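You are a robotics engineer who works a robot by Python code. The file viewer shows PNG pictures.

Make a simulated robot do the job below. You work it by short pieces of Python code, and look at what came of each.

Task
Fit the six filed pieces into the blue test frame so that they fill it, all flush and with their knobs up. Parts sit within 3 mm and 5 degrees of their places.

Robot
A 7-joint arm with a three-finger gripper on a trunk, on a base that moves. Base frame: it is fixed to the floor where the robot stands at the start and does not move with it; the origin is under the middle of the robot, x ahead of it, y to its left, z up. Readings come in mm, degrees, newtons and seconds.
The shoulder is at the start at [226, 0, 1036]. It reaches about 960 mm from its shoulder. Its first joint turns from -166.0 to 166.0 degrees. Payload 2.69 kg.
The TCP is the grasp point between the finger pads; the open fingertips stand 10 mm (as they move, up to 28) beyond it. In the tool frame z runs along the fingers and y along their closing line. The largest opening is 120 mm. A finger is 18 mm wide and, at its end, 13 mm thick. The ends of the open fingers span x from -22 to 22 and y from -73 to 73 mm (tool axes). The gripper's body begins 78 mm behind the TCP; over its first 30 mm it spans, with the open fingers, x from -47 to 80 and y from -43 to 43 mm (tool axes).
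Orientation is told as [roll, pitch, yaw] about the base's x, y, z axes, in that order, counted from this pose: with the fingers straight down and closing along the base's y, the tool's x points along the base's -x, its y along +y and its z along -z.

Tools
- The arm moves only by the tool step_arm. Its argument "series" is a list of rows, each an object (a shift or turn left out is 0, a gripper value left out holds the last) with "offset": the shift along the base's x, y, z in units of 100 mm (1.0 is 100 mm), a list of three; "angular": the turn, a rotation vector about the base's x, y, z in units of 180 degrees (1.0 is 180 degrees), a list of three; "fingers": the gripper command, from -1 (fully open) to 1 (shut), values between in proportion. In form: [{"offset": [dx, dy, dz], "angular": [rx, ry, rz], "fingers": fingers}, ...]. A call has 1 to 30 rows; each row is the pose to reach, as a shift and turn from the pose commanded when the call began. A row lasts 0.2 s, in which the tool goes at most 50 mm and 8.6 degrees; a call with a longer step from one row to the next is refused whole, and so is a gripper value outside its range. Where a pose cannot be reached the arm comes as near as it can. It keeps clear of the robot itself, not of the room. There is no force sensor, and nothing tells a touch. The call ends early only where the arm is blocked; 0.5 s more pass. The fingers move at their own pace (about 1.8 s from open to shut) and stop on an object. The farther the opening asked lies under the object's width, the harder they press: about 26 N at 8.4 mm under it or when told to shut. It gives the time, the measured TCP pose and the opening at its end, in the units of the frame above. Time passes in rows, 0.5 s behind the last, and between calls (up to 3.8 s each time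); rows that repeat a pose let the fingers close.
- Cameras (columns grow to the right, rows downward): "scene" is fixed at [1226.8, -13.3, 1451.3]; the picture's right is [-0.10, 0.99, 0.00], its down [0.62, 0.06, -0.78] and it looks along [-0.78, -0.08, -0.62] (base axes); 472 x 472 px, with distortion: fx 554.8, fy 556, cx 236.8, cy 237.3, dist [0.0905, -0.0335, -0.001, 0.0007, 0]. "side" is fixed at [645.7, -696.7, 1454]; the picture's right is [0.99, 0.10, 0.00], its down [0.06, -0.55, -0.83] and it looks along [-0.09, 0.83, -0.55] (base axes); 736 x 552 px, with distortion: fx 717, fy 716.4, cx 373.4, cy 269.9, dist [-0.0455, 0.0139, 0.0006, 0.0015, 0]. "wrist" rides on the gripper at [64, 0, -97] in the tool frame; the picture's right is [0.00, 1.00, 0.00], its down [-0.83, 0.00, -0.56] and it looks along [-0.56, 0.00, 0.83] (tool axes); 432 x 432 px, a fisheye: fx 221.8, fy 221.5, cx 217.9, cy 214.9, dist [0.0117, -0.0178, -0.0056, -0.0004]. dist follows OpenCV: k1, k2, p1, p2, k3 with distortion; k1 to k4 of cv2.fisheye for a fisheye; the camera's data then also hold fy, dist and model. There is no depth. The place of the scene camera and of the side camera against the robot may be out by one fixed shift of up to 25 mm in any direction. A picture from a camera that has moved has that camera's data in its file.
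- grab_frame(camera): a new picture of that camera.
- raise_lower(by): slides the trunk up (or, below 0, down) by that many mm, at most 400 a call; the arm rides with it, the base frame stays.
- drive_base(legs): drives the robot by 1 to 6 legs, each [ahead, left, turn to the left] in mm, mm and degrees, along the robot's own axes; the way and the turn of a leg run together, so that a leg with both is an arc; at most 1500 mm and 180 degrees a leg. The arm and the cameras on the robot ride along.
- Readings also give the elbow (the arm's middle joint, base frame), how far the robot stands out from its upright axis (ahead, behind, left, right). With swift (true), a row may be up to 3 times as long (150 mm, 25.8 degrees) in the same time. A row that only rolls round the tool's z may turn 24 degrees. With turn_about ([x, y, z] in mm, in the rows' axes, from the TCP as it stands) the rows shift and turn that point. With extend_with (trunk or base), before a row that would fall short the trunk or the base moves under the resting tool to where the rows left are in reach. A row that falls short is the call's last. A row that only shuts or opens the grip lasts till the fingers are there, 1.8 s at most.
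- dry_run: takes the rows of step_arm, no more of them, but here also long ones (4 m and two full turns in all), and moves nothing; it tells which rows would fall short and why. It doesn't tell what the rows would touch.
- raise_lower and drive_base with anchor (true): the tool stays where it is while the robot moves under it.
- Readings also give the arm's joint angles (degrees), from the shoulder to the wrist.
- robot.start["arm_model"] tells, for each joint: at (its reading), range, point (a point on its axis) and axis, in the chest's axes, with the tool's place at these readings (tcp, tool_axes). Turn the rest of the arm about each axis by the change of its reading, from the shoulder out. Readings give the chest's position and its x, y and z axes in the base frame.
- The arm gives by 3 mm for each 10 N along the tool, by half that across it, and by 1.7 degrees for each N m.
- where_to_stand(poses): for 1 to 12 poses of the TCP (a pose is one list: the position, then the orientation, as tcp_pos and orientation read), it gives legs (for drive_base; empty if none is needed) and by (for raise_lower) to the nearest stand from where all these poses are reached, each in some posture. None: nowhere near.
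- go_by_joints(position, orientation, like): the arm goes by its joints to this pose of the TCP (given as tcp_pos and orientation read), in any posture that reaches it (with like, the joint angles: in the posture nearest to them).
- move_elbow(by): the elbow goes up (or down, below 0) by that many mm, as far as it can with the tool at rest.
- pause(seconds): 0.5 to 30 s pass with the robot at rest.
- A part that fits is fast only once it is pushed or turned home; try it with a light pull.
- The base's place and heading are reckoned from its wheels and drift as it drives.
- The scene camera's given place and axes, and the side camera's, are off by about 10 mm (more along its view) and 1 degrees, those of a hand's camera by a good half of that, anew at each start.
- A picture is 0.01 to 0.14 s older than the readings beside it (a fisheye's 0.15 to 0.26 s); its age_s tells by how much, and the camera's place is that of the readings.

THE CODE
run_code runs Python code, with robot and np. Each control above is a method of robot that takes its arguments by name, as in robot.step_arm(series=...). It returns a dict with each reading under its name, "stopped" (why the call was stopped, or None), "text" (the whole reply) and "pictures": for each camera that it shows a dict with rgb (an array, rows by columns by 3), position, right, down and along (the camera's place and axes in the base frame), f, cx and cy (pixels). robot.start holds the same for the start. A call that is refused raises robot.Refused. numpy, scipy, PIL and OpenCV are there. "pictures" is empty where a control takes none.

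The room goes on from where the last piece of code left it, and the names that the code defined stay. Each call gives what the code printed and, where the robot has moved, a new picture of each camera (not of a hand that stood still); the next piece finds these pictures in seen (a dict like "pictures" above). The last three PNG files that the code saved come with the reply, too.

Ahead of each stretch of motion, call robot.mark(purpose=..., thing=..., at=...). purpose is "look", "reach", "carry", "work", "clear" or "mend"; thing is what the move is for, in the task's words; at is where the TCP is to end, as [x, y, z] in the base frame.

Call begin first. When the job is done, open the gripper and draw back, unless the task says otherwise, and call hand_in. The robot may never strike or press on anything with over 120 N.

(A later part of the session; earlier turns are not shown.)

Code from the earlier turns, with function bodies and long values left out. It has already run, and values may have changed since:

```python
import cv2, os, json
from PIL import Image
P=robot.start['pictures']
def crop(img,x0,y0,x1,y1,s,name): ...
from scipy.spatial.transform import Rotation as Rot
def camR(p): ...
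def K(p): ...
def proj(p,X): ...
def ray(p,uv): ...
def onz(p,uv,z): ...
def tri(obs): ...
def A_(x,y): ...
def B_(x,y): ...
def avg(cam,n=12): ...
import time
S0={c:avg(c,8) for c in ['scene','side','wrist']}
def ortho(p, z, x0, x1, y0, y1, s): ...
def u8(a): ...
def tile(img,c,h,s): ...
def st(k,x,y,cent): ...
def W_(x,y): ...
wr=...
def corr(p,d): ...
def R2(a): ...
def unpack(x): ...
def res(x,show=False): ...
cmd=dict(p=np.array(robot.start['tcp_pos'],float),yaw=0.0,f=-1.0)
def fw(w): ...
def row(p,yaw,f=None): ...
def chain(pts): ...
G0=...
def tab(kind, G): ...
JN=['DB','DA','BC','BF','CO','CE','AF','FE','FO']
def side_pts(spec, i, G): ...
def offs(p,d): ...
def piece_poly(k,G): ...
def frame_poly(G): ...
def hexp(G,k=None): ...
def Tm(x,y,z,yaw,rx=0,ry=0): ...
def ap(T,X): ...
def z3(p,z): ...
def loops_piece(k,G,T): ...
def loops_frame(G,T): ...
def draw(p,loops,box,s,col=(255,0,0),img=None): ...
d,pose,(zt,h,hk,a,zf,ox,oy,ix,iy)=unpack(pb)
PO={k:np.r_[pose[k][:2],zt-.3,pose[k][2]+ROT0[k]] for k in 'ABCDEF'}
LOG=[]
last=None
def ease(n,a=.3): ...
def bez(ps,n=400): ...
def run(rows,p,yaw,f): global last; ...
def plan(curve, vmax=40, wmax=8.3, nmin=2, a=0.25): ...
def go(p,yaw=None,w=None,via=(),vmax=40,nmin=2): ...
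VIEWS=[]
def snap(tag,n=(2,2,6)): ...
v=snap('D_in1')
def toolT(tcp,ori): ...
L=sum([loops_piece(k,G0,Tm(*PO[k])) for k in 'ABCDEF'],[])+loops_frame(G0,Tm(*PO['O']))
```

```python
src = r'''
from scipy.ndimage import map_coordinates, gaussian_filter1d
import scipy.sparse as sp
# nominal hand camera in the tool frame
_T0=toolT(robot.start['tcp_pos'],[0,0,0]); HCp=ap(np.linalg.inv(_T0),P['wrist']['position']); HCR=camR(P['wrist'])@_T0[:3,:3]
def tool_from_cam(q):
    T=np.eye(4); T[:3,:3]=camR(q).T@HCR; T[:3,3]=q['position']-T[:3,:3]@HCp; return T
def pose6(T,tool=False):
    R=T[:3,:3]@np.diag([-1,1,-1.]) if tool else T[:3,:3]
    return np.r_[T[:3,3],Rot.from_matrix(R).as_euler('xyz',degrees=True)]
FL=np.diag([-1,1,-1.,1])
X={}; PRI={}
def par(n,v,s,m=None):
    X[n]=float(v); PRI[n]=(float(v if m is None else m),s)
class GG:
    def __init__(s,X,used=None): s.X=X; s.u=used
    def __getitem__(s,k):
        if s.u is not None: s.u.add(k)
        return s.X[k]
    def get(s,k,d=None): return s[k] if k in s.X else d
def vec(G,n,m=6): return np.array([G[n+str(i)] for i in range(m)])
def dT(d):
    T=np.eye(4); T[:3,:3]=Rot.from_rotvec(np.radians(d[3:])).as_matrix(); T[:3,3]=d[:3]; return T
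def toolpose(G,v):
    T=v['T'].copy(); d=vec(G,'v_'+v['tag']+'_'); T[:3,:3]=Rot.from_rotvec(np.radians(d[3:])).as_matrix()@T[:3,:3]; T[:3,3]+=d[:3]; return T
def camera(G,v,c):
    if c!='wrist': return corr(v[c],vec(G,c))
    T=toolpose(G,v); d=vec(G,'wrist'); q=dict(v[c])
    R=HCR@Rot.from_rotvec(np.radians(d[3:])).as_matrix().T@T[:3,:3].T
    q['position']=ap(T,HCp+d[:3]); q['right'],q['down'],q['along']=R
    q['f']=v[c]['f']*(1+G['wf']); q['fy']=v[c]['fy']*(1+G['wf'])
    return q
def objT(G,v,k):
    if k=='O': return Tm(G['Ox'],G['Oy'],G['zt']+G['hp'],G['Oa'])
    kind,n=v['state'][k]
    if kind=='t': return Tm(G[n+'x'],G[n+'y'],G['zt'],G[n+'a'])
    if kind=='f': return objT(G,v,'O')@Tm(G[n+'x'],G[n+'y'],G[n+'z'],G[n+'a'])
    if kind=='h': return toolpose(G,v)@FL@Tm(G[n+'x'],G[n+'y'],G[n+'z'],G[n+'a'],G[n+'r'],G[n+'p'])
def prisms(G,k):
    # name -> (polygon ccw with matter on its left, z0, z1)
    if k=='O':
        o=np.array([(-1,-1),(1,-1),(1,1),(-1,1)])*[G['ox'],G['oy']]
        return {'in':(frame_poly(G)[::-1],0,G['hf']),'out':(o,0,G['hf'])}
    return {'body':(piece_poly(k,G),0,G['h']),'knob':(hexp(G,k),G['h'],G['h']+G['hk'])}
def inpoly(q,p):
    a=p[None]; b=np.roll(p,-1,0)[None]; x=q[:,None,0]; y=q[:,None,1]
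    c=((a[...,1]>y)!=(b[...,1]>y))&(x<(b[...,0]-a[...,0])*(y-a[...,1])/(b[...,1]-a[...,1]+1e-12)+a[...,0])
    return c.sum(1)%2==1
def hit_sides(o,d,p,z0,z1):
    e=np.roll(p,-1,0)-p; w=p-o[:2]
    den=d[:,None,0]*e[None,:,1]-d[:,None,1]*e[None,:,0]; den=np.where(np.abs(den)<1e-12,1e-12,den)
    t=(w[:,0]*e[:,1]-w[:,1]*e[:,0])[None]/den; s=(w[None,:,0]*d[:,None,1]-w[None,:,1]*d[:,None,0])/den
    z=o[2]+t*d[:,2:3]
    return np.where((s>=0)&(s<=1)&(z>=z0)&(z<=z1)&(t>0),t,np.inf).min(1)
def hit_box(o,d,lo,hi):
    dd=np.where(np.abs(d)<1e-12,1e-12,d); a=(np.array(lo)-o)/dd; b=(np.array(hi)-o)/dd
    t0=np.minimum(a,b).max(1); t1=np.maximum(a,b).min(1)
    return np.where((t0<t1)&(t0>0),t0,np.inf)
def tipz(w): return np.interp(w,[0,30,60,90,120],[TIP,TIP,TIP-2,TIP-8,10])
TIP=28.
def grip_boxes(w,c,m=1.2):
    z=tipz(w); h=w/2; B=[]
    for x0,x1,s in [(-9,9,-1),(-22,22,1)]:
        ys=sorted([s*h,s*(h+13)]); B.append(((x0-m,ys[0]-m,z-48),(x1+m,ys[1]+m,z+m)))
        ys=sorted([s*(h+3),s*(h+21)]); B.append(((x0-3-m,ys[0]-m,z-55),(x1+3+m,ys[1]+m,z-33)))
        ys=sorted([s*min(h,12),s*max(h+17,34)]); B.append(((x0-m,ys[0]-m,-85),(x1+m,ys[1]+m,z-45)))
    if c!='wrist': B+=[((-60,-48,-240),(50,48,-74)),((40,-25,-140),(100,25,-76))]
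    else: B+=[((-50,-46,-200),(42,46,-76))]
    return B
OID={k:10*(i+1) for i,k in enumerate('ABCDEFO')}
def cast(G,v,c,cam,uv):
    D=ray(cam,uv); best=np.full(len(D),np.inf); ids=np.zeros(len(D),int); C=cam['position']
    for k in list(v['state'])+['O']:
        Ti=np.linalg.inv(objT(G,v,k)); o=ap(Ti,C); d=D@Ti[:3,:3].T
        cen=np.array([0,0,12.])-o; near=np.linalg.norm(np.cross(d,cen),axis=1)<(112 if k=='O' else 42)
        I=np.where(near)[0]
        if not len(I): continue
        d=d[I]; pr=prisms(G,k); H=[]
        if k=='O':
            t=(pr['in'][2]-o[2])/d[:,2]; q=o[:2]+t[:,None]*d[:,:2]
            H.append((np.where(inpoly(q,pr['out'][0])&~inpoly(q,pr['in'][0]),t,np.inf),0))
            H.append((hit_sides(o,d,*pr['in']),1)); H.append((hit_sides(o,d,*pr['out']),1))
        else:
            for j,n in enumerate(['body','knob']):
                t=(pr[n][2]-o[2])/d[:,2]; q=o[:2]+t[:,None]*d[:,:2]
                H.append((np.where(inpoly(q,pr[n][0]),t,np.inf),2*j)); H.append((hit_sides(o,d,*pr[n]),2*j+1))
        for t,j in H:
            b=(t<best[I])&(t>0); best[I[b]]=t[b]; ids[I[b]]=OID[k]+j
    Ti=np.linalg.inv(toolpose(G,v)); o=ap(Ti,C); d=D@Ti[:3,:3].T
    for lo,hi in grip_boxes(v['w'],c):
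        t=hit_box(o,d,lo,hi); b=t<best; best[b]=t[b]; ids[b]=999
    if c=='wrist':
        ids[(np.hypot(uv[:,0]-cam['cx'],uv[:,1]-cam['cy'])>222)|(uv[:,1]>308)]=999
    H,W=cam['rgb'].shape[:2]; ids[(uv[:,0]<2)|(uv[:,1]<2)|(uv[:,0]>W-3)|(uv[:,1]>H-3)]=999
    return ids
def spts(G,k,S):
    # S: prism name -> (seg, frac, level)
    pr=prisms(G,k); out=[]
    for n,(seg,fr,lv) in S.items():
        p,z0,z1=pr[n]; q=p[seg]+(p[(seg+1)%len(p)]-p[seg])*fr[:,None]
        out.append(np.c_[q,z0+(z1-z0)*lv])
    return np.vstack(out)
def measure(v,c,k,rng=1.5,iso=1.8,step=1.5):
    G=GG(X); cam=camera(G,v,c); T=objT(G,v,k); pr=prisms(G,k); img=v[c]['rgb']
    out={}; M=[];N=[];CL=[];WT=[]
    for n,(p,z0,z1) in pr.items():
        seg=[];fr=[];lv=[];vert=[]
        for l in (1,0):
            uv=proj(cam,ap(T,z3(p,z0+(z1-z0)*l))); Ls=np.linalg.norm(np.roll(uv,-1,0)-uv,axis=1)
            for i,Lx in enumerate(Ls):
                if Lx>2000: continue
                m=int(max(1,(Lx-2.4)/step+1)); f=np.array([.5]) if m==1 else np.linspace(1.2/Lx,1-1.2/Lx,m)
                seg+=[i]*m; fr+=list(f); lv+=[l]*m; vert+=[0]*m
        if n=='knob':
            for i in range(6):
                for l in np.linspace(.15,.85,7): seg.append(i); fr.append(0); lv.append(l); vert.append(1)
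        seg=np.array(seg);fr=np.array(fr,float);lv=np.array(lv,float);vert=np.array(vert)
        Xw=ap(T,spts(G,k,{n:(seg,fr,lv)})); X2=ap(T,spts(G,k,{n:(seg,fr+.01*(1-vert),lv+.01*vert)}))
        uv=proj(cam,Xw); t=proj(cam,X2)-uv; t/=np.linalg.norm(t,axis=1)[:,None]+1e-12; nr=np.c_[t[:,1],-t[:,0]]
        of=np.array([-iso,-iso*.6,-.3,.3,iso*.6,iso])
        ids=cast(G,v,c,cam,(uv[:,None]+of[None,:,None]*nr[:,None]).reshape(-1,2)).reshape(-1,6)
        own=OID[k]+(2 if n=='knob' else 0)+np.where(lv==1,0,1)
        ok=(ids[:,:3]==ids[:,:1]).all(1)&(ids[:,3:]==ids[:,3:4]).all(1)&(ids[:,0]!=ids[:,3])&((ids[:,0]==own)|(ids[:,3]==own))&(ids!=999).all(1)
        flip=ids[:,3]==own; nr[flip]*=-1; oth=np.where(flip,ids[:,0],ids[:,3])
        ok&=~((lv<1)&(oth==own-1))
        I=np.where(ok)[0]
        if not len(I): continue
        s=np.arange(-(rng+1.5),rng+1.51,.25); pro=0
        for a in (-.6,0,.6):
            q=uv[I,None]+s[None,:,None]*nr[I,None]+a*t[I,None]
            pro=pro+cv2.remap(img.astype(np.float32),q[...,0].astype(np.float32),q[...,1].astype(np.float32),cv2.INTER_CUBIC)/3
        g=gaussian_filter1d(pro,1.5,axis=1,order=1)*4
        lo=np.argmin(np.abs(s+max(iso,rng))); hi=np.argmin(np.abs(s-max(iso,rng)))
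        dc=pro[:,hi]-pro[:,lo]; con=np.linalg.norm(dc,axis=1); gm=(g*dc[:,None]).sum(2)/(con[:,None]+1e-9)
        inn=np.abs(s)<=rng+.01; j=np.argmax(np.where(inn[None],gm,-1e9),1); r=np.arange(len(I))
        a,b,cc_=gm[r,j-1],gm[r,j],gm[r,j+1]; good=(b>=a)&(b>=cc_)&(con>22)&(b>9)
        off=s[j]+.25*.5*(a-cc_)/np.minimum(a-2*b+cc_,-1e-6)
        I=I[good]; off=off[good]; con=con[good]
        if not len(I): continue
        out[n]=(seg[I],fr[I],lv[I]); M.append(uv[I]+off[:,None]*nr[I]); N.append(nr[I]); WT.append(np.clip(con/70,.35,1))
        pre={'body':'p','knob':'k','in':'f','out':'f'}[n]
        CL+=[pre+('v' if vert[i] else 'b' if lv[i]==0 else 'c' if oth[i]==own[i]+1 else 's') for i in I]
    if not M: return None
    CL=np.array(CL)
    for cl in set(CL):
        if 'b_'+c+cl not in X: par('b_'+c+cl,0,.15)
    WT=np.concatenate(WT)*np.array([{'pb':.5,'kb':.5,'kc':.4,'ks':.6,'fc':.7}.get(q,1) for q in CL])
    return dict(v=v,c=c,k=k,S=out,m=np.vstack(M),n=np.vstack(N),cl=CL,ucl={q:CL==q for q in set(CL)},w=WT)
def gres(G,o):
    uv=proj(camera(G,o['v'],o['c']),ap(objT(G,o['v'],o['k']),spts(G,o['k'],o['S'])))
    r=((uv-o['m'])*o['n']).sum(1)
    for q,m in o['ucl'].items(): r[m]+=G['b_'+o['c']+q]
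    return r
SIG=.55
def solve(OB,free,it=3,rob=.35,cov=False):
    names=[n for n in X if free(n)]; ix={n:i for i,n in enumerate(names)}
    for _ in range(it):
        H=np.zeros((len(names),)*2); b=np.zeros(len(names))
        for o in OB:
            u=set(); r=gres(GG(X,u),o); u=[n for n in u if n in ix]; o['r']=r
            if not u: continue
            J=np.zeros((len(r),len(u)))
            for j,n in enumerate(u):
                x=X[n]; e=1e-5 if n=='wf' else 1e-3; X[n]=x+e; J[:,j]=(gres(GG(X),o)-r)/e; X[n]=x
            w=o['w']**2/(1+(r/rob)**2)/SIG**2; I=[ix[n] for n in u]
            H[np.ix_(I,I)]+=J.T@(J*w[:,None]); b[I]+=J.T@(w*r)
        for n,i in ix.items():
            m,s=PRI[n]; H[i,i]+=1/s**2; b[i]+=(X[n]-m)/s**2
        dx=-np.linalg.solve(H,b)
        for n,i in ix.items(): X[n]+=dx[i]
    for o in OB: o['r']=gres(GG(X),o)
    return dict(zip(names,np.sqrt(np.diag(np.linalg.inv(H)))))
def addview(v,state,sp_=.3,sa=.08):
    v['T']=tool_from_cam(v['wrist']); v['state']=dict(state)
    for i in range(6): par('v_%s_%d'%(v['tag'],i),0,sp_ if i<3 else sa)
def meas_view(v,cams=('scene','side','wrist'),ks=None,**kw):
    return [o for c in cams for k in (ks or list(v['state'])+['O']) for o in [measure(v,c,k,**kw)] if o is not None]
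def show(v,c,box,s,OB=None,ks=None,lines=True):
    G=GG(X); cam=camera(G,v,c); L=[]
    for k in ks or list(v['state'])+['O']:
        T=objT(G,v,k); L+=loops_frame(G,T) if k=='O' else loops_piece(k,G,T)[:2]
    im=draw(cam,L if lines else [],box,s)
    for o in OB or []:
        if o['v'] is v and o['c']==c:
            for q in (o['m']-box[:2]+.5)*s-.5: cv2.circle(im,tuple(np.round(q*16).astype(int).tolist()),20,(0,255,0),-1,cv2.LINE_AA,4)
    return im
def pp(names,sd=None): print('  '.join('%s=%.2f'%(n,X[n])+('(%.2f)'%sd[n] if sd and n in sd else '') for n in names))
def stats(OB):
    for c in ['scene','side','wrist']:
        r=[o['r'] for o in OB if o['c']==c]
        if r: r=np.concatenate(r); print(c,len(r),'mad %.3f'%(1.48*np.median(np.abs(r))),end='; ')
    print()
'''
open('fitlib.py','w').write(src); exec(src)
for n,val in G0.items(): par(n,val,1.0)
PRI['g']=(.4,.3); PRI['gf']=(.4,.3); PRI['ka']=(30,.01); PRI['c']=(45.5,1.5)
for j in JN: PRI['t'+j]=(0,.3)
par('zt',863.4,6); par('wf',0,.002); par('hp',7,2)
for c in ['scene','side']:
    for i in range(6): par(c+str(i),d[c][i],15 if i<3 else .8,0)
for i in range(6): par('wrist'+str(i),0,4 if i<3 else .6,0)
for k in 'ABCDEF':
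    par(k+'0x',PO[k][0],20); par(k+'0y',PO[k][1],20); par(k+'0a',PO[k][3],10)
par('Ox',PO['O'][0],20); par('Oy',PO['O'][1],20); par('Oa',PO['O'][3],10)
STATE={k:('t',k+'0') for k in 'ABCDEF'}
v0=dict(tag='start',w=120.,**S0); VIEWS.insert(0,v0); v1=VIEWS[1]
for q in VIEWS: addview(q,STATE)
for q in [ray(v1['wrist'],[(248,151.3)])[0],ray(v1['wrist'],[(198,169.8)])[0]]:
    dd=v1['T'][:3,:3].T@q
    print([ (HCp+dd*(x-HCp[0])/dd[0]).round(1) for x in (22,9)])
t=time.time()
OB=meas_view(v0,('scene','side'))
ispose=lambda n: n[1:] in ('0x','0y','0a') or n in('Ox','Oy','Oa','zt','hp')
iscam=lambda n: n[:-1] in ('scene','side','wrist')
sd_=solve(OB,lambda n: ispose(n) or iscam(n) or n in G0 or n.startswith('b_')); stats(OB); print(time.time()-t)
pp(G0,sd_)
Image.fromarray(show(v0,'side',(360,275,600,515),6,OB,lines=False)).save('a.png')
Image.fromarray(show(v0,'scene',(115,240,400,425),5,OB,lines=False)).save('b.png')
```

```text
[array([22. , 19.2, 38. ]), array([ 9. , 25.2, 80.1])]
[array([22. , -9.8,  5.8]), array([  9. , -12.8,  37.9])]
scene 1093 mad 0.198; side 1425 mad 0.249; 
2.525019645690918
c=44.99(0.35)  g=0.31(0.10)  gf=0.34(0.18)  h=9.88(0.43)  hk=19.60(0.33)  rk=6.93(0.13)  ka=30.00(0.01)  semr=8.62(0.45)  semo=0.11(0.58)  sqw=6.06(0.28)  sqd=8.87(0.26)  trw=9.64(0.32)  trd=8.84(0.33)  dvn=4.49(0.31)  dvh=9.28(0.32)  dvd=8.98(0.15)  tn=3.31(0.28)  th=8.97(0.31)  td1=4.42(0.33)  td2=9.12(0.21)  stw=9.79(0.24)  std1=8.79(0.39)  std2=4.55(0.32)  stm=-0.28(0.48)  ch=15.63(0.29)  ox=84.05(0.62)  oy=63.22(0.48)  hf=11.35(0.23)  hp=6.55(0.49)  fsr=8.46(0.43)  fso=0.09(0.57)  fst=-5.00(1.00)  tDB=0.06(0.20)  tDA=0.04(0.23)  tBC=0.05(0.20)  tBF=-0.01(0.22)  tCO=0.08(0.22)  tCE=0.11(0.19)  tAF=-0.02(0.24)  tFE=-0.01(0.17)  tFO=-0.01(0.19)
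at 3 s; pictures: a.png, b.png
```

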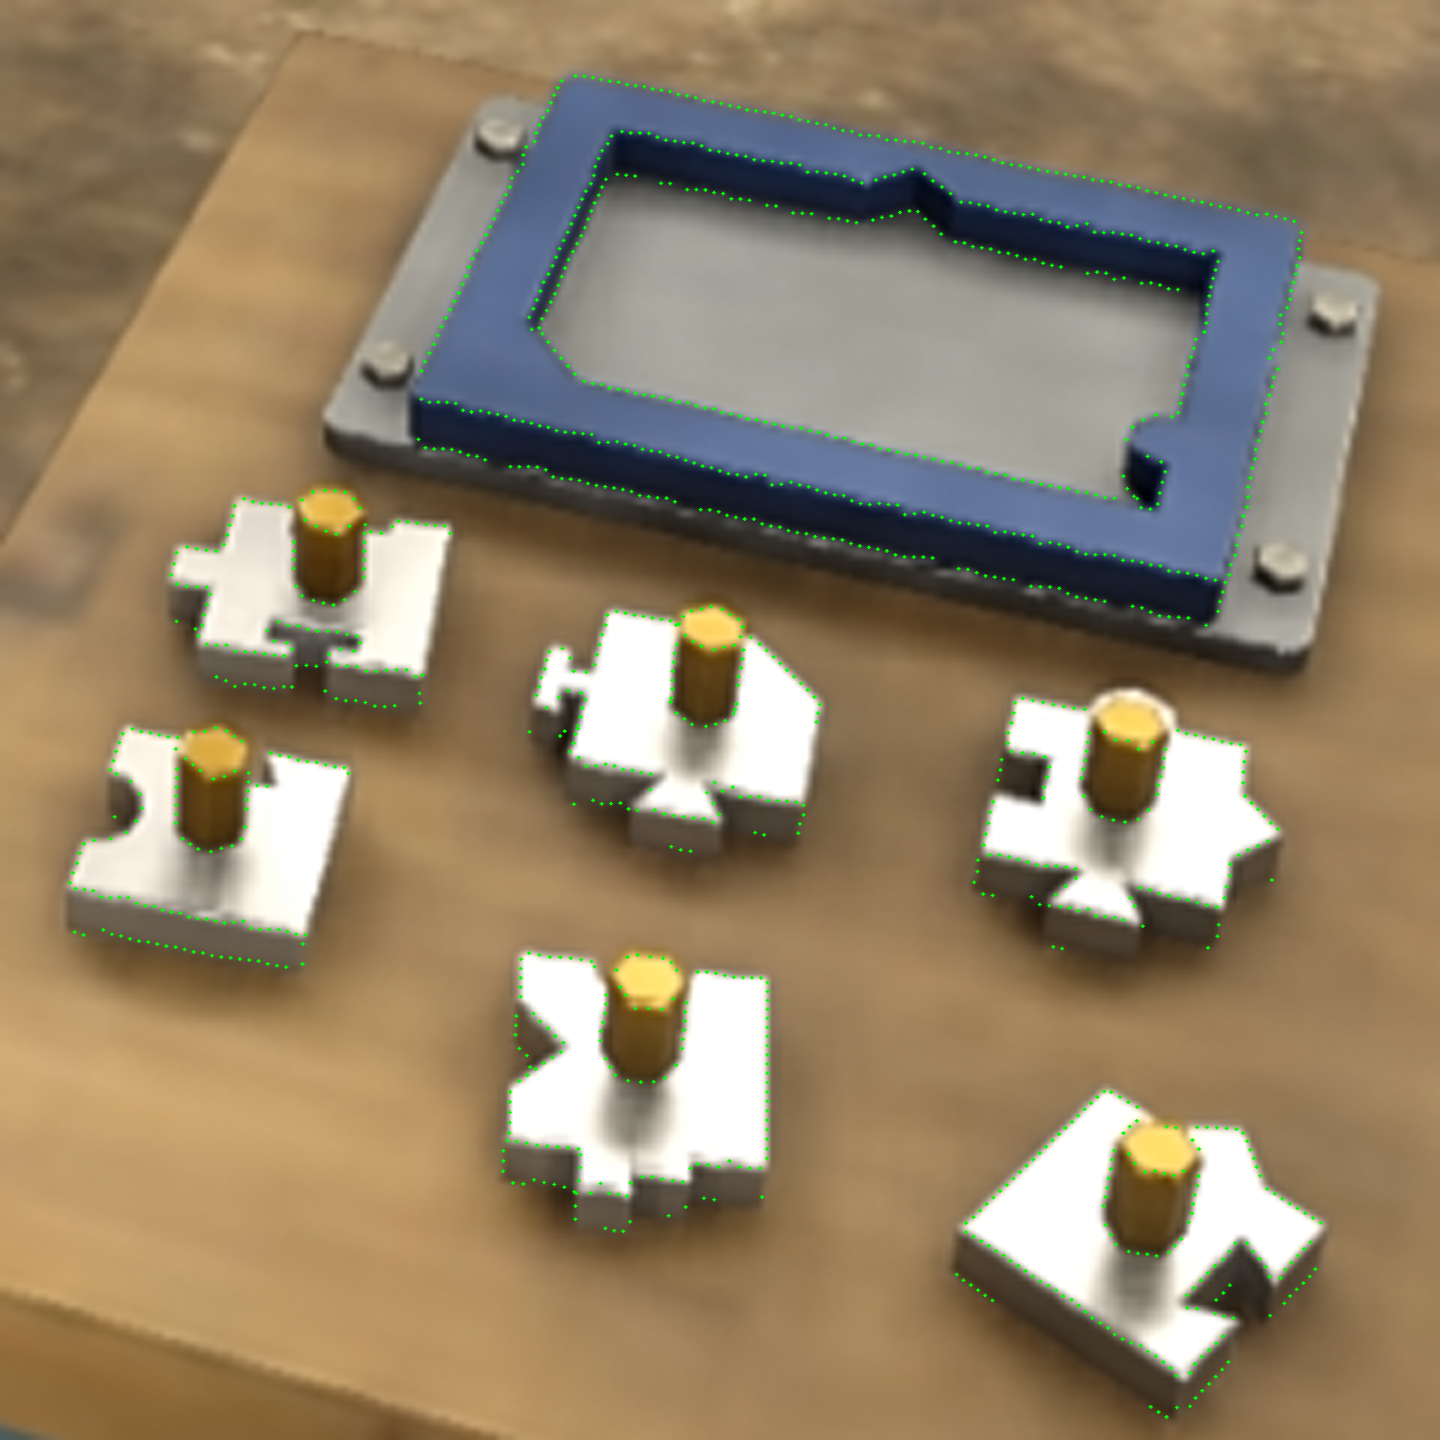

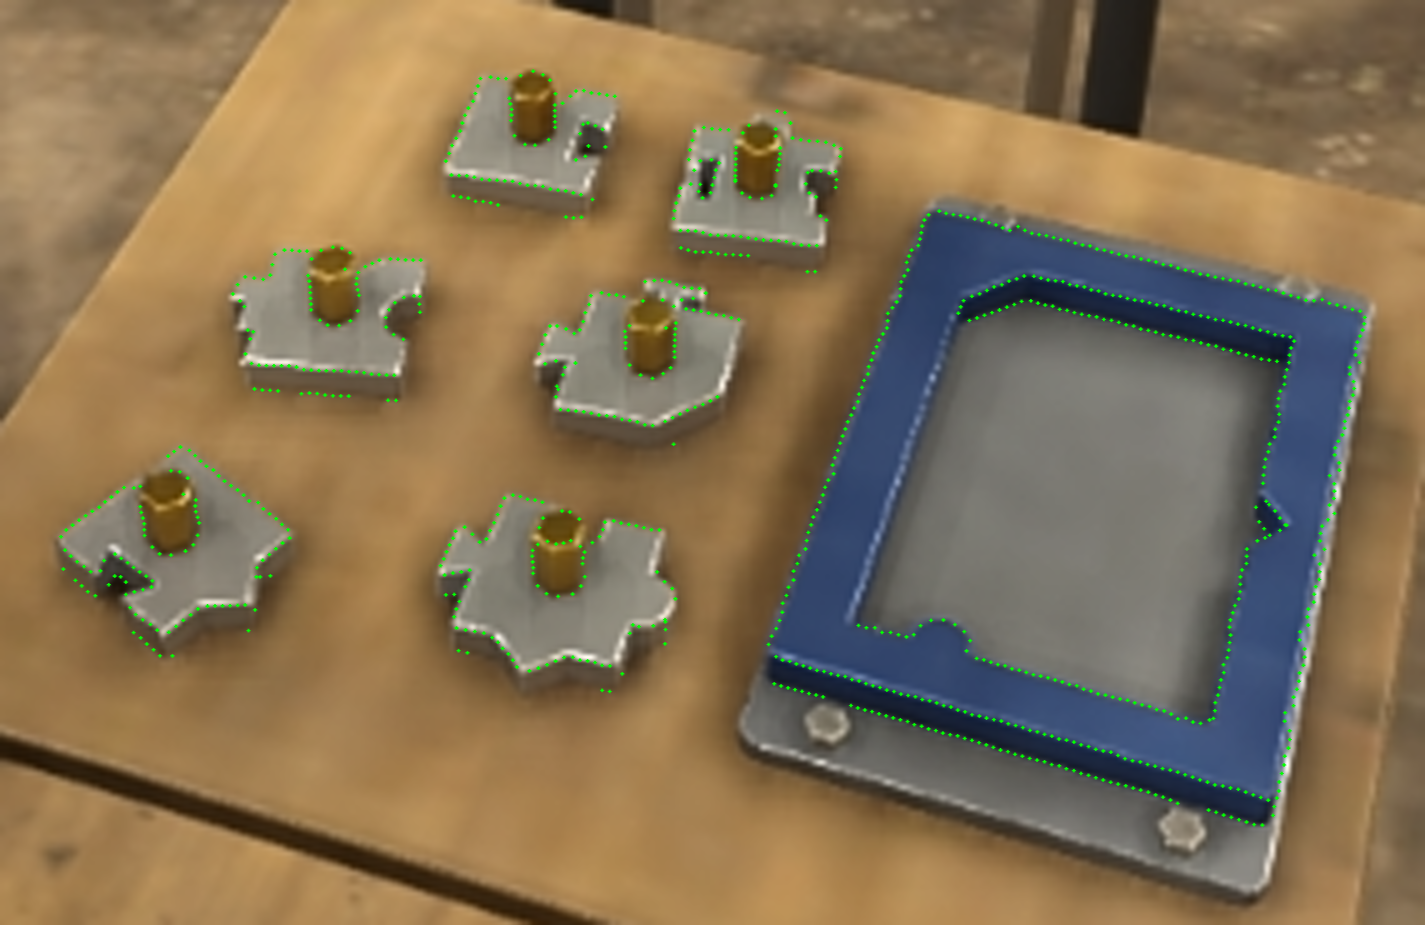

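```python
def zoom(img,box,s,gain=1.,grid=5):
    x0,y0,x1,y1=box
    im=cv2.resize(u8(img[y0:y1,x0:x1]*gain),None,fx=s,fy=s,interpolation=cv2.INTER_CUBIC); return im
a=zoom(v0['wrist']['rgb'],(70,160,150,280),8,1.5); b=zoom(v0['wrist']['rgb'],(300,160,400,280),8,1.5)
Image.fromarray(np.hstack([a,b])).save('a.png')
Image.fromarray(zoom(v1['wrist']['rgb'],(150,140,310,270),8,1.6)).save('b.png')
a=zoom(v1['side']['rgb'],(435,255,515,355),9,1.2); b=zoom(v1['scene']['rgb'],(205,190,285,290),9,1.2)
Image.fromarray(np.hstack([a,b])).save('c.png')
```

```text
at 3 s; pictures: a.png, b.png, c.png
```

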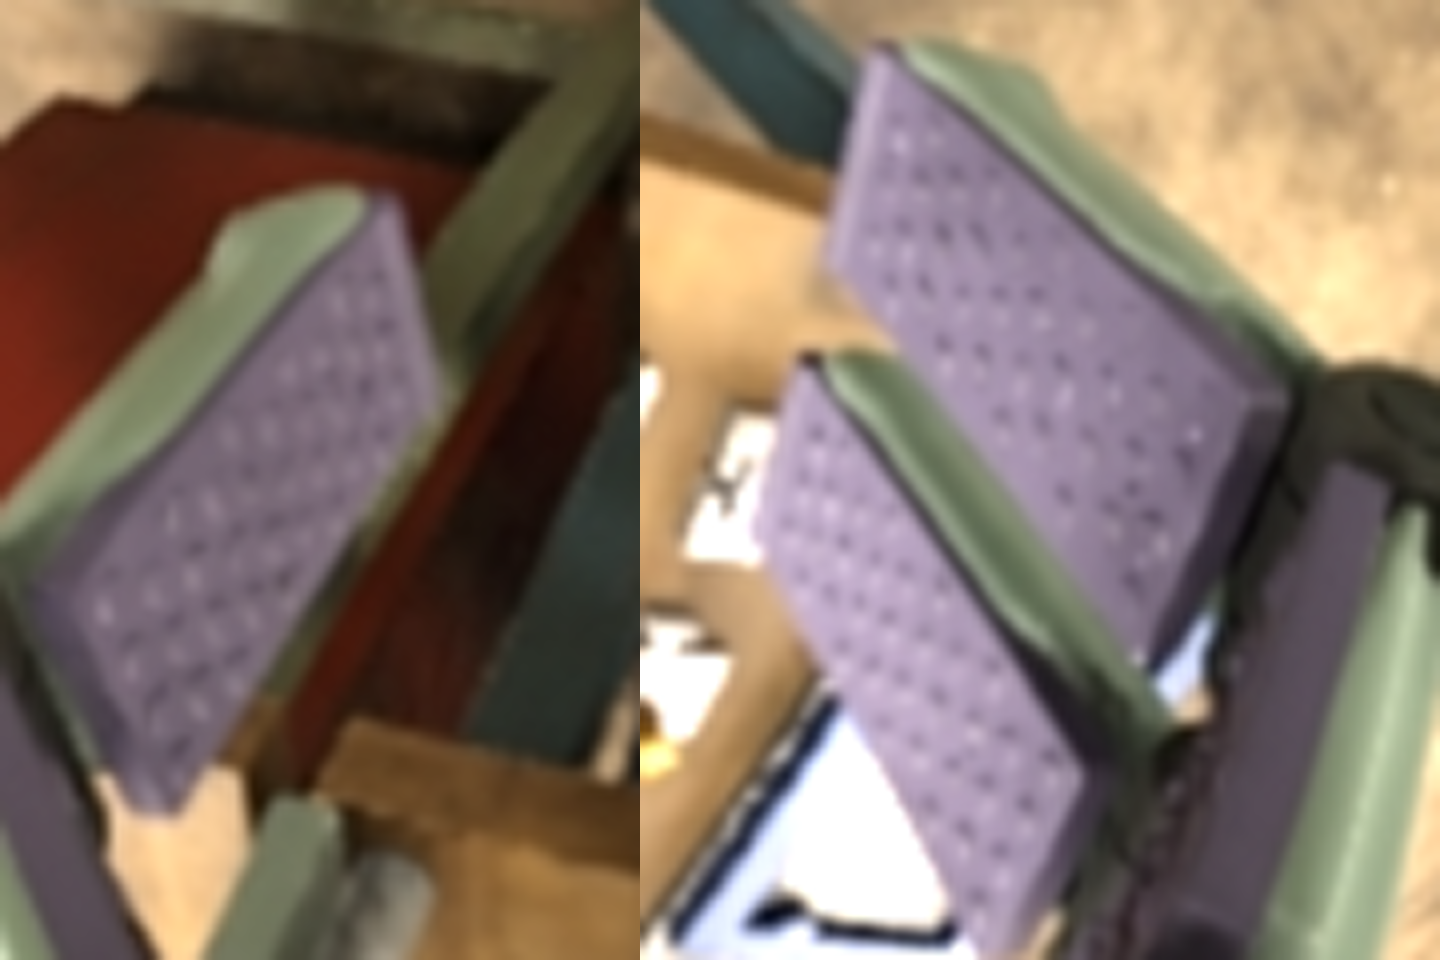

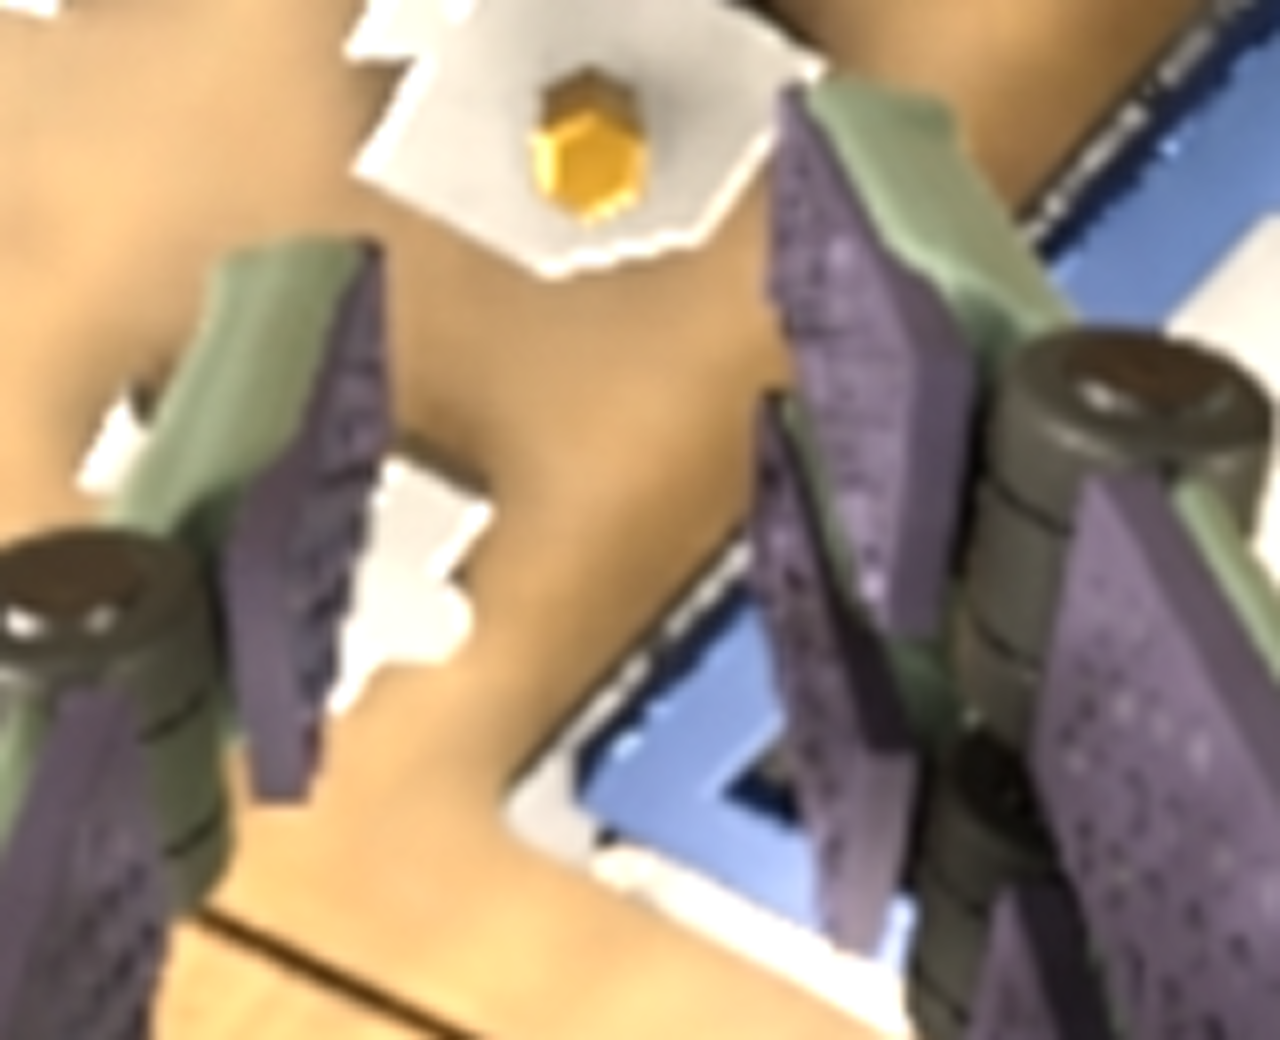

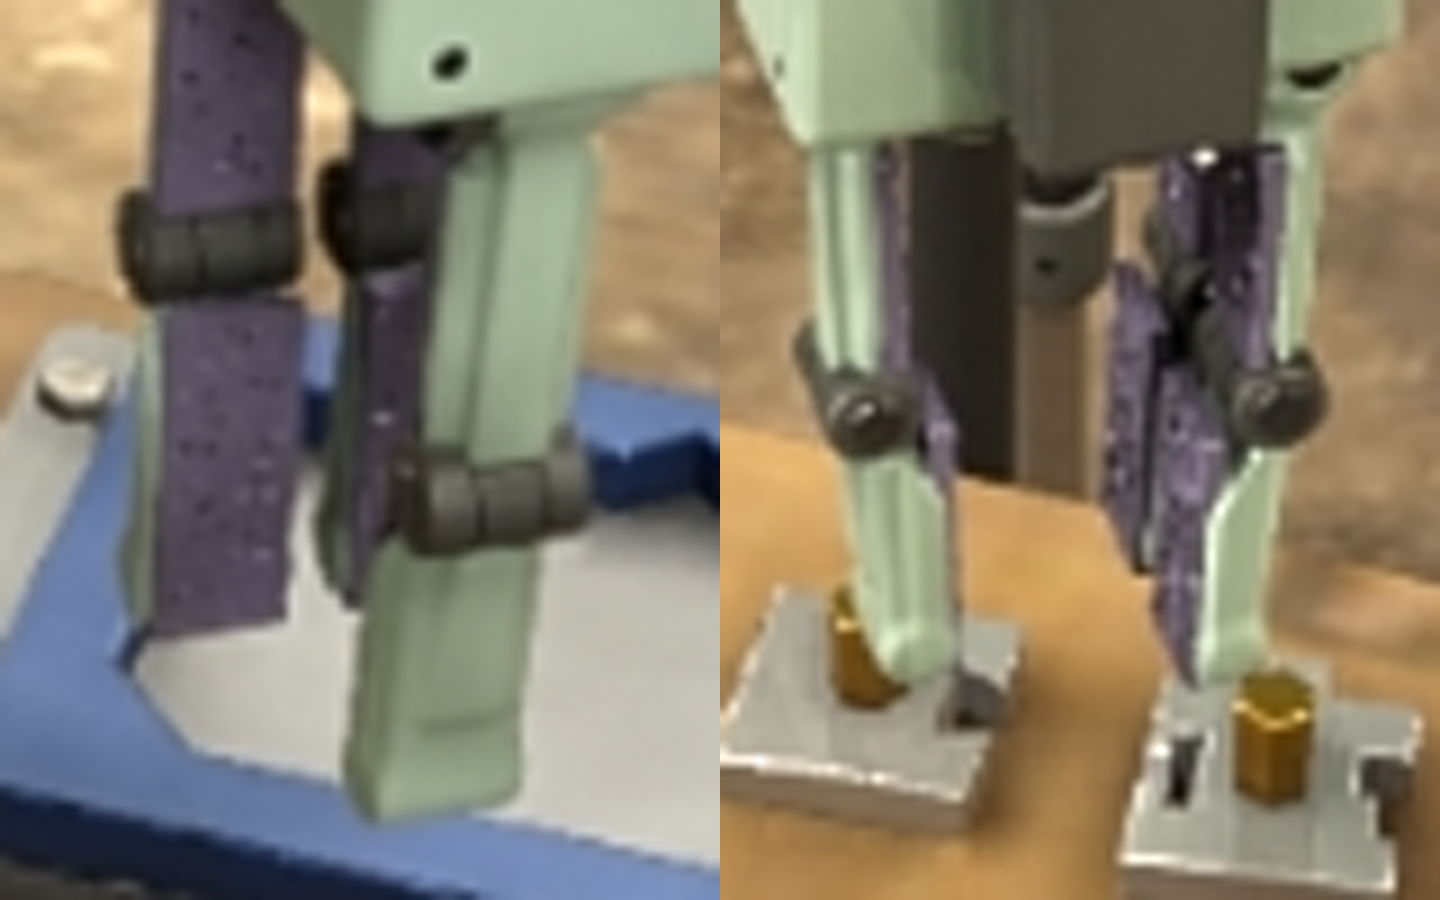

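```python
_gres=gres
def gres(G,o):
    return o['fn'](G,o) if 'fn' in o else _gres(G,o)
def padfn(G,o):
    v=o['v']; T=toolpose(G,v); pts=np.array([(np.sign(x)*(G['padc']*(abs(x)!=9)+G['padh']*(-1 if abs(x)==4 else 1)),s*(v['w']/2+G['pado']),G[o['tz']]) for x,s in o['id']])
    return (proj(camera(G,v,o['c']),ap(T,pts))-o['uv']).ravel()
def padobs(v,c,tz,org,s,lst,xo=0,w=1.):
    uv=np.array([((q[2]-xo+.5)/s-.5+org[0],(q[3]+.5)/s-.5+org[1]) for q in lst])
    return dict(v=v,c=c,k='G',fn=padfn,tz=tz,id=[q[:2] for q in lst],uv=uv,w=np.full(2*len(lst),w),m=uv)
par('tz120',10,.5); par('tz30',28,2); par('padc',13,.3); par('padh',9,.3); par('pado',0,.4)
PADS=[padobs(v0,'wrist','tz120',(70,160),8,[(9,-1,396,195),(-9,-1,443,400)]),
padobs(v0,'wrist','tz120',(300,160),8,[(22,1,868,48),(4,1,826,265),(-4,1,798,360),(-22,1,752,535)],640),
padobs(v1,'wrist','tz30',(150,140),8,[(9,-1,381,243),(22,1,782,92),(4,1,769,297),(-4,1,760,397)]),
padobs(v1,'side','tz30',(435,255),9,[(22,1,150,640),(4,1,287,620)]),
padobs(v1,'scene','tz30',(205,190),9,[(-22,1,1190,685)],720,.6),
padobs(v0,'side','tz120',(60,130),4,[(22,1,436,508),(4,1,514,513),(-4,1,548,514),(-22,1,628,519)]),
padobs(v0,'scene','tz120',(60,0),6,[(9,-1,266,365),(-9,-1,247,392)],0,.6)]
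def ptfn(G,o):
    return np.concatenate([proj(camera(G,o['v'],o['c']),ap(objT(G,o['v'],k),np.array([0,0,G['h']+G['hk']])))-uv for k,uv in o['pts']])
kp=dict(v=v1,c='wrist',k='K',fn=ptfn,pts=[(k,(np.array(q)+.5)/3-.5) for k,q in dict(A=(647,158),B=(847,303),C=(412,357),D=(671,478),E=(295,557)).items()],w=np.ones(10))
kp0=dict(v=v0,c='wrist',k='K',fn=ptfn,pts=[(k,np.array(W_(*wr[k]['k']))) for k in wr],w=np.ones(10))
allfree=lambda n: True
sd_=solve(OB+PADS+[kp,kp0],allfree,it=3,rob=10)
for o in PADS+[kp,kp0]: print(o['c'],o['r'].round(1))
for rg in (2.2,1.5,1.2):
    OB=meas_view(v0,rng=rg)+meas_view(v1,('wrist',),rng=rg)
    sd_=solve(OB+PADS,allfree,it=3,rob=.6 if rg>2 else .4); stats(OB)
for o in PADS: print(o['c'],o['r'].round(1))
pp(G0,sd_); pp([n for n in X if iscam(n)],sd_); pp([n for n in X if ispose(n)],sd_); pp(['tz120','tz30','padc','padh','pado'],sd_); pp([n for n in X if n[:2] in('b_','v_')]); print(X['wf'])
Image.fromarray(show(v1,'wrist',(70,10,390,280),4,OB)).save('a.png')
```

```text
wrist [0.  0.6 0.1 0.1]
wrist [ 0.4  0.1 -0.7 -0.2 -0.3 -0.3 -1.   0.4]
wrist [ 0.2  0.1  0.2 -0.3  0.1  0.3  0.4 -0.6]
side [ 0.1 -0.  -0.2 -0.2]
scene [-0.5 -0.3]
side [ 0.  -0.1 -0.3 -0.2  0.3  0.1 -0.4 -0. ]
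scene [-0.4  0.  -0.3  0.1]
wrist [ 0.3 -0.4  0.2 -0.4 -0.8 -0.5  0.3  0.7  0.2 -0.2]
wrist [-0.1  0.1 -0.3 -0.2 -0.3 -0.3  0.6  0.6  0.4  0.7]
scene 1129 mad 0.205; side 1445 mad 0.275; wrist 920 mad 0.292; 
scene 1136 mad 0.205; side 1447 mad 0.263; wrist 904 mad 0.277; 
scene 1108 mad 0.195; side 1449 mad 0.263; wrist 900 mad 0.267; 
wrist [-0.   0.4  0.1  0.1]
wrist [ 0.1 -0.1 -0.9 -0.  -0.4 -0.4 -1.2  0.6]
wrist [ 0.1  0.4 -0.  -0.1 -0.1  0.9  0.2 -0.2]
side [ 0.1  0.1 -0.1 -0.1]
scene [-0.5  0.3]
side [-0.1 -0.1 -0.4 -0.2 -0.   0.1 -0.6  0.1]
scene [0.2 0.6 0.2 0.8]
c=45.83(0.14)  g=0.21(0.08)  gf=0.28(0.15)  h=10.44(0.38)  hk=19.88(0.29)  rk=7.10(0.09)  ka=30.00(0.01)  semr=8.83(0.33)  semo=0.04(0.44)  sqw=6.19(0.17)  sqd=8.99(0.19)  trw=10.00(0.27)  trd=9.13(0.26)  dvn=4.66(0.30)  dvh=9.40(0.30)  dvd=9.04(0.11)  tn=3.51(0.21)  th=9.04(0.21)  td1=4.41(0.18)  td2=9.04(0.16)  stw=9.85(0.18)  std1=8.83(0.22)  std2=4.51(0.18)  stm=-0.10(0.34)  ch=15.66(0.20)  ox=85.72(0.21)  oy=64.79(0.19)  hf=11.49(0.19)  hp=7.04(0.44)  fsr=8.84(0.31)  fso=-0.13(0.43)  fst=-5.00(1.00)  tDB=0.05(0.16)  tDA=0.01(0.18)  tBC=-0.03(0.16)  tBF=-0.03(0.17)  tCO=0.02(0.18)  tCE=0.08(0.16)  tAF=-0.01(0.18)  tFE=-0.01(0.17)  tFO=0.01(0.19)
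scene0=11.69(1.63)  scene1=-10.84(1.98)  scene2=16.59(1.62)  scene3=-0.01(0.09)  scene4=-1.35(0.08)  scene5=-0.72(0.14)  side0=-6.25(1.60)  side1=-4.75(1.31)  side2=3.74(1.15)  side3=0.29(0.06)  side4=-0.08(0.06)  side5=0.40(0.13)  wrist0=-1.97(0.44)  wrist1=-2.17(0.32)  wrist2=-2.98(0.69)  wrist3=0.19(0.10)  wrist4=-0.22(0.14)  wrist5=-0.02(0.13)
hp=7.04(0.44)  zt=861.94(0.93)  A0x=599.92(0.36)  A0y=-109.35(0.37)  A0a=171.75(0.25)  B0x=617.28(0.39)  B0y=-37.66(0.43)  B0a=84.61(0.26)  C0x=681.12(0.45)  C0y=-158.49(0.37)  C0a=88.14(0.26)  D0x=693.04(0.46)  D0y=-64.85(0.40)  D0a=170.59(0.31)  E0x=767.53(0.60)  E0y=-187.97(0.48)  E0a=141.87(0.27)  F0x=772.02(0.59)  F0y=-82.46(0.48)  F0a=-102.16(0.29)  Ox=729.66(0.63)  Oy=56.42(0.60)  Oa=-13.96(0.14)
tz120=10.06(0.48)  tz30=28.00(0.68)  padc=12.97(0.14)  padh=8.88(0.13)  pado=0.51(0.18)
v_start_0=0.17  v_start_1=0.02  v_start_2=-0.03  v_start_3=-0.01  v_start_4=-0.00  v_start_5=-0.01  v_D_in1_0=-0.18  v_D_in1_1=-0.01  v_D_in1_2=0.02  v_D_in1_3=0.01  v_D_in1_4=0.01  v_D_in1_5=-0.01  b_sceneps=0.14  b_scenekv=0.07  b_scenepc=0.15  b_scenekb=-0.06  b_scenepb=0.02  b_sceneks=0.01  b_scenekc=-0.00  b_scenefc=0.09  b_scenefs=-0.02  b_scenefb=-0.10  b_sideps=-0.15  b_sidekv=0.04  b_sidepc=-0.07  b_sidekc=-0.04  b_sidekb=-0.07  b_sidepb=0.01  b_sideks=-0.06  b_sidefc=-0.20  b_sidefs=0.13  b_sidefb=0.02  b_wristpb=0.00  b_wristps=0.12  b_wristkv=0.03  b_wristpc=-0.09  b_wristkc=-0.02  b_wristkb=-0.00  b_wristks=0.00  b_wristfc=0.08  b_wristfs=0.23  b_wristfb=-0.03
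0.00013003672477080263
at 3 s; pictures: a.png
```

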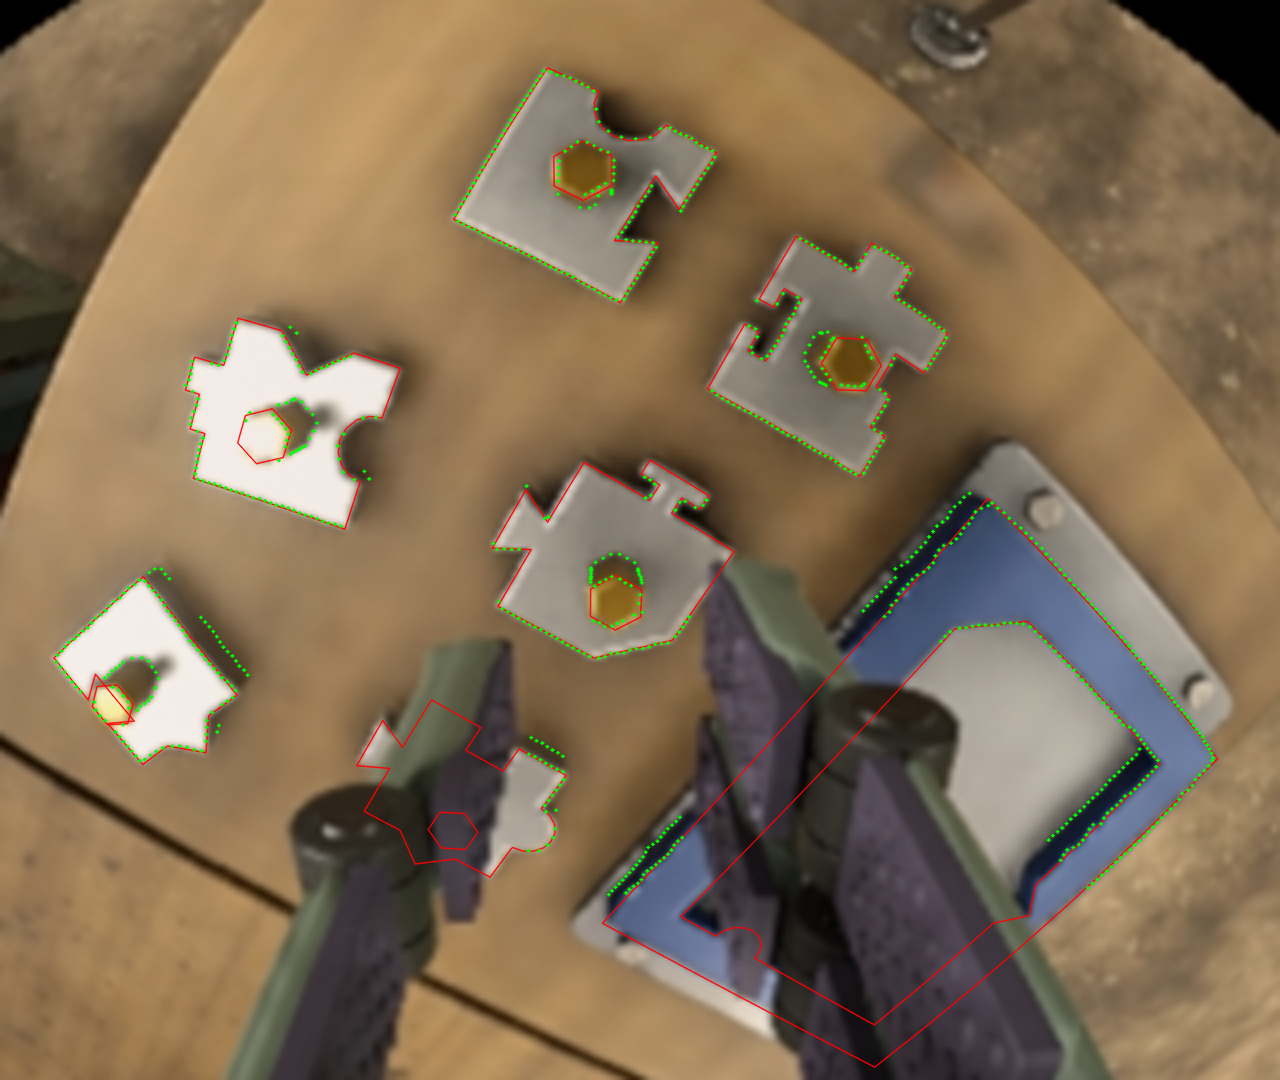

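```python
print(pose6(v1['T'],True))
robot.mark(purpose='reach',thing='filed piece with the chamfered corner',at=[693,-65,904])
go((692.4,-64.2,930),20.6,w=26,via=[(692,-65,965,20.6)],vmax=25)
v2=snap('D_in2'); addview(v2,STATE); print(pose6(v2['T'],True))
for rg in (2.2,1.3):
    o2=meas_view(v2,('wrist',),rng=rg)
    sd_=solve(OB+o2+PADS,allfree,it=2,rob=.6 if rg>2 else .4); stats(o2)
OB+=o2
pp(G0,sd_); pp([n for n in X if iscam(n)],sd_); pp([n for n in X if ispose(n)],sd_); pp([n for n in X if n[:2] in('v_')])
print('tool',pose6(toolpose(GG(X),v2),True))
print('piece in hand',pose6(np.linalg.inv(toolpose(GG(X),v2)@FL)@objT(GG(X),v2,'D')))
Image.fromarray(show(v2,'wrist',(70,0,390,280),4,OB)).save('a.png')
```

```text
[683.36 -71.24 996.24  -0.25   0.14  21.08]
cmd [692.4 -64.2 930. ] 20.6 | tcp [691.4, -62.7, 930.2] [-0.1, 0.2, 20.5] w 25.5 stop None t 4.2 chest [126.8, -0.5, 1033.9] [-3.2, -2.0, -0.0]
[690.34 -64.35 930.39  -0.11   0.19  20.69]
wrist 1068 mad 0.436; 
wrist 1064 mad 0.289; 
c=45.80(0.11)  g=0.24(0.06)  gf=0.42(0.12)  h=10.10(0.39)  hk=20.03(0.24)  rk=7.12(0.07)  ka=30.00(0.01)  semr=8.86(0.28)  semo=-0.11(0.35)  sqw=6.14(0.11)  sqd=8.96(0.14)  trw=10.13(0.21)  trd=9.18(0.19)  dvn=4.74(0.17)  dvh=9.05(0.17)  dvd=9.00(0.09)  tn=3.52(0.13)  th=9.01(0.11)  td1=4.40(0.10)  td2=9.16(0.10)  stw=9.86(0.11)  std1=8.84(0.16)  std2=4.47(0.12)  stm=-0.06(0.21)  ch=15.57(0.15)  ox=85.80(0.19)  oy=64.69(0.17)  hf=11.52(0.18)  hp=6.56(0.44)  fsr=8.97(0.22)  fso=-0.25(0.31)  fst=-5.00(1.00)  tDB=0.01(0.10)  tDA=0.01(0.10)  tBC=-0.04(0.12)  tBF=-0.08(0.13)  tCO=-0.03(0.14)  tCE=0.05(0.12)  tAF=-0.03(0.16)  tFE=-0.01(0.17)  tFO=0.03(0.19)
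scene0=12.26(1.41)  scene1=-12.87(1.85)  scene2=16.49(1.49)  scene3=0.00(0.09)  scene4=-1.35(0.08)  scene5=-0.85(0.13)  side0=-6.54(1.53)  side1=-5.65(1.17)  side2=4.03(1.08)  side3=0.26(0.05)  side4=-0.01(0.05)  side5=0.31(0.12)  wrist0=-1.95(0.35)  wrist1=-1.86(0.25)  wrist2=-2.98(0.66)  wrist3=0.27(0.07)  wrist4=-0.24(0.10)  wrist5=0.10(0.13)
hp=6.56(0.44)  zt=861.57(0.87)  A0x=599.70(0.29)  A0y=-109.85(0.30)  A0a=171.63(0.21)  B0x=617.18(0.31)  B0y=-38.11(0.33)  B0a=84.41(0.19)  C0x=680.86(0.37)  C0y=-159.13(0.29)  C0a=88.02(0.20)  D0x=692.94(0.36)  D0y=-65.50(0.29)  D0a=170.57(0.23)  E0x=767.32(0.50)  E0y=-188.98(0.39)  E0a=141.83(0.23)  F0x=771.96(0.47)  F0y=-83.28(0.38)  F0a=-102.28(0.28)  Ox=729.77(0.52)  Oy=55.82(0.47)  Oa=-14.12(0.13)
v_start_0=0.07  v_start_1=-0.06  v_start_2=-0.08  v_start_3=-0.01  v_start_4=-0.00  v_start_5=-0.00  v_D_in1_0=-0.38  v_D_in1_1=-0.49  v_D_in1_2=-0.56  v_D_in1_3=-0.00  v_D_in1_4=0.03  v_D_in1_5=-0.01  v_D_in2_0=0.30  v_D_in2_1=0.57  v_D_in2_2=0.63  v_D_in2_3=0.01  v_D_in2_4=-0.03  v_D_in2_5=-0.01
tool [690.65 -63.78 931.02  -0.11   0.16  20.68]
piece in hand [  1.74  -2.28 -69.44  -0.17   0.08 149.89]
at 4 s; pictures: scene, wrist, side, a.png
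```

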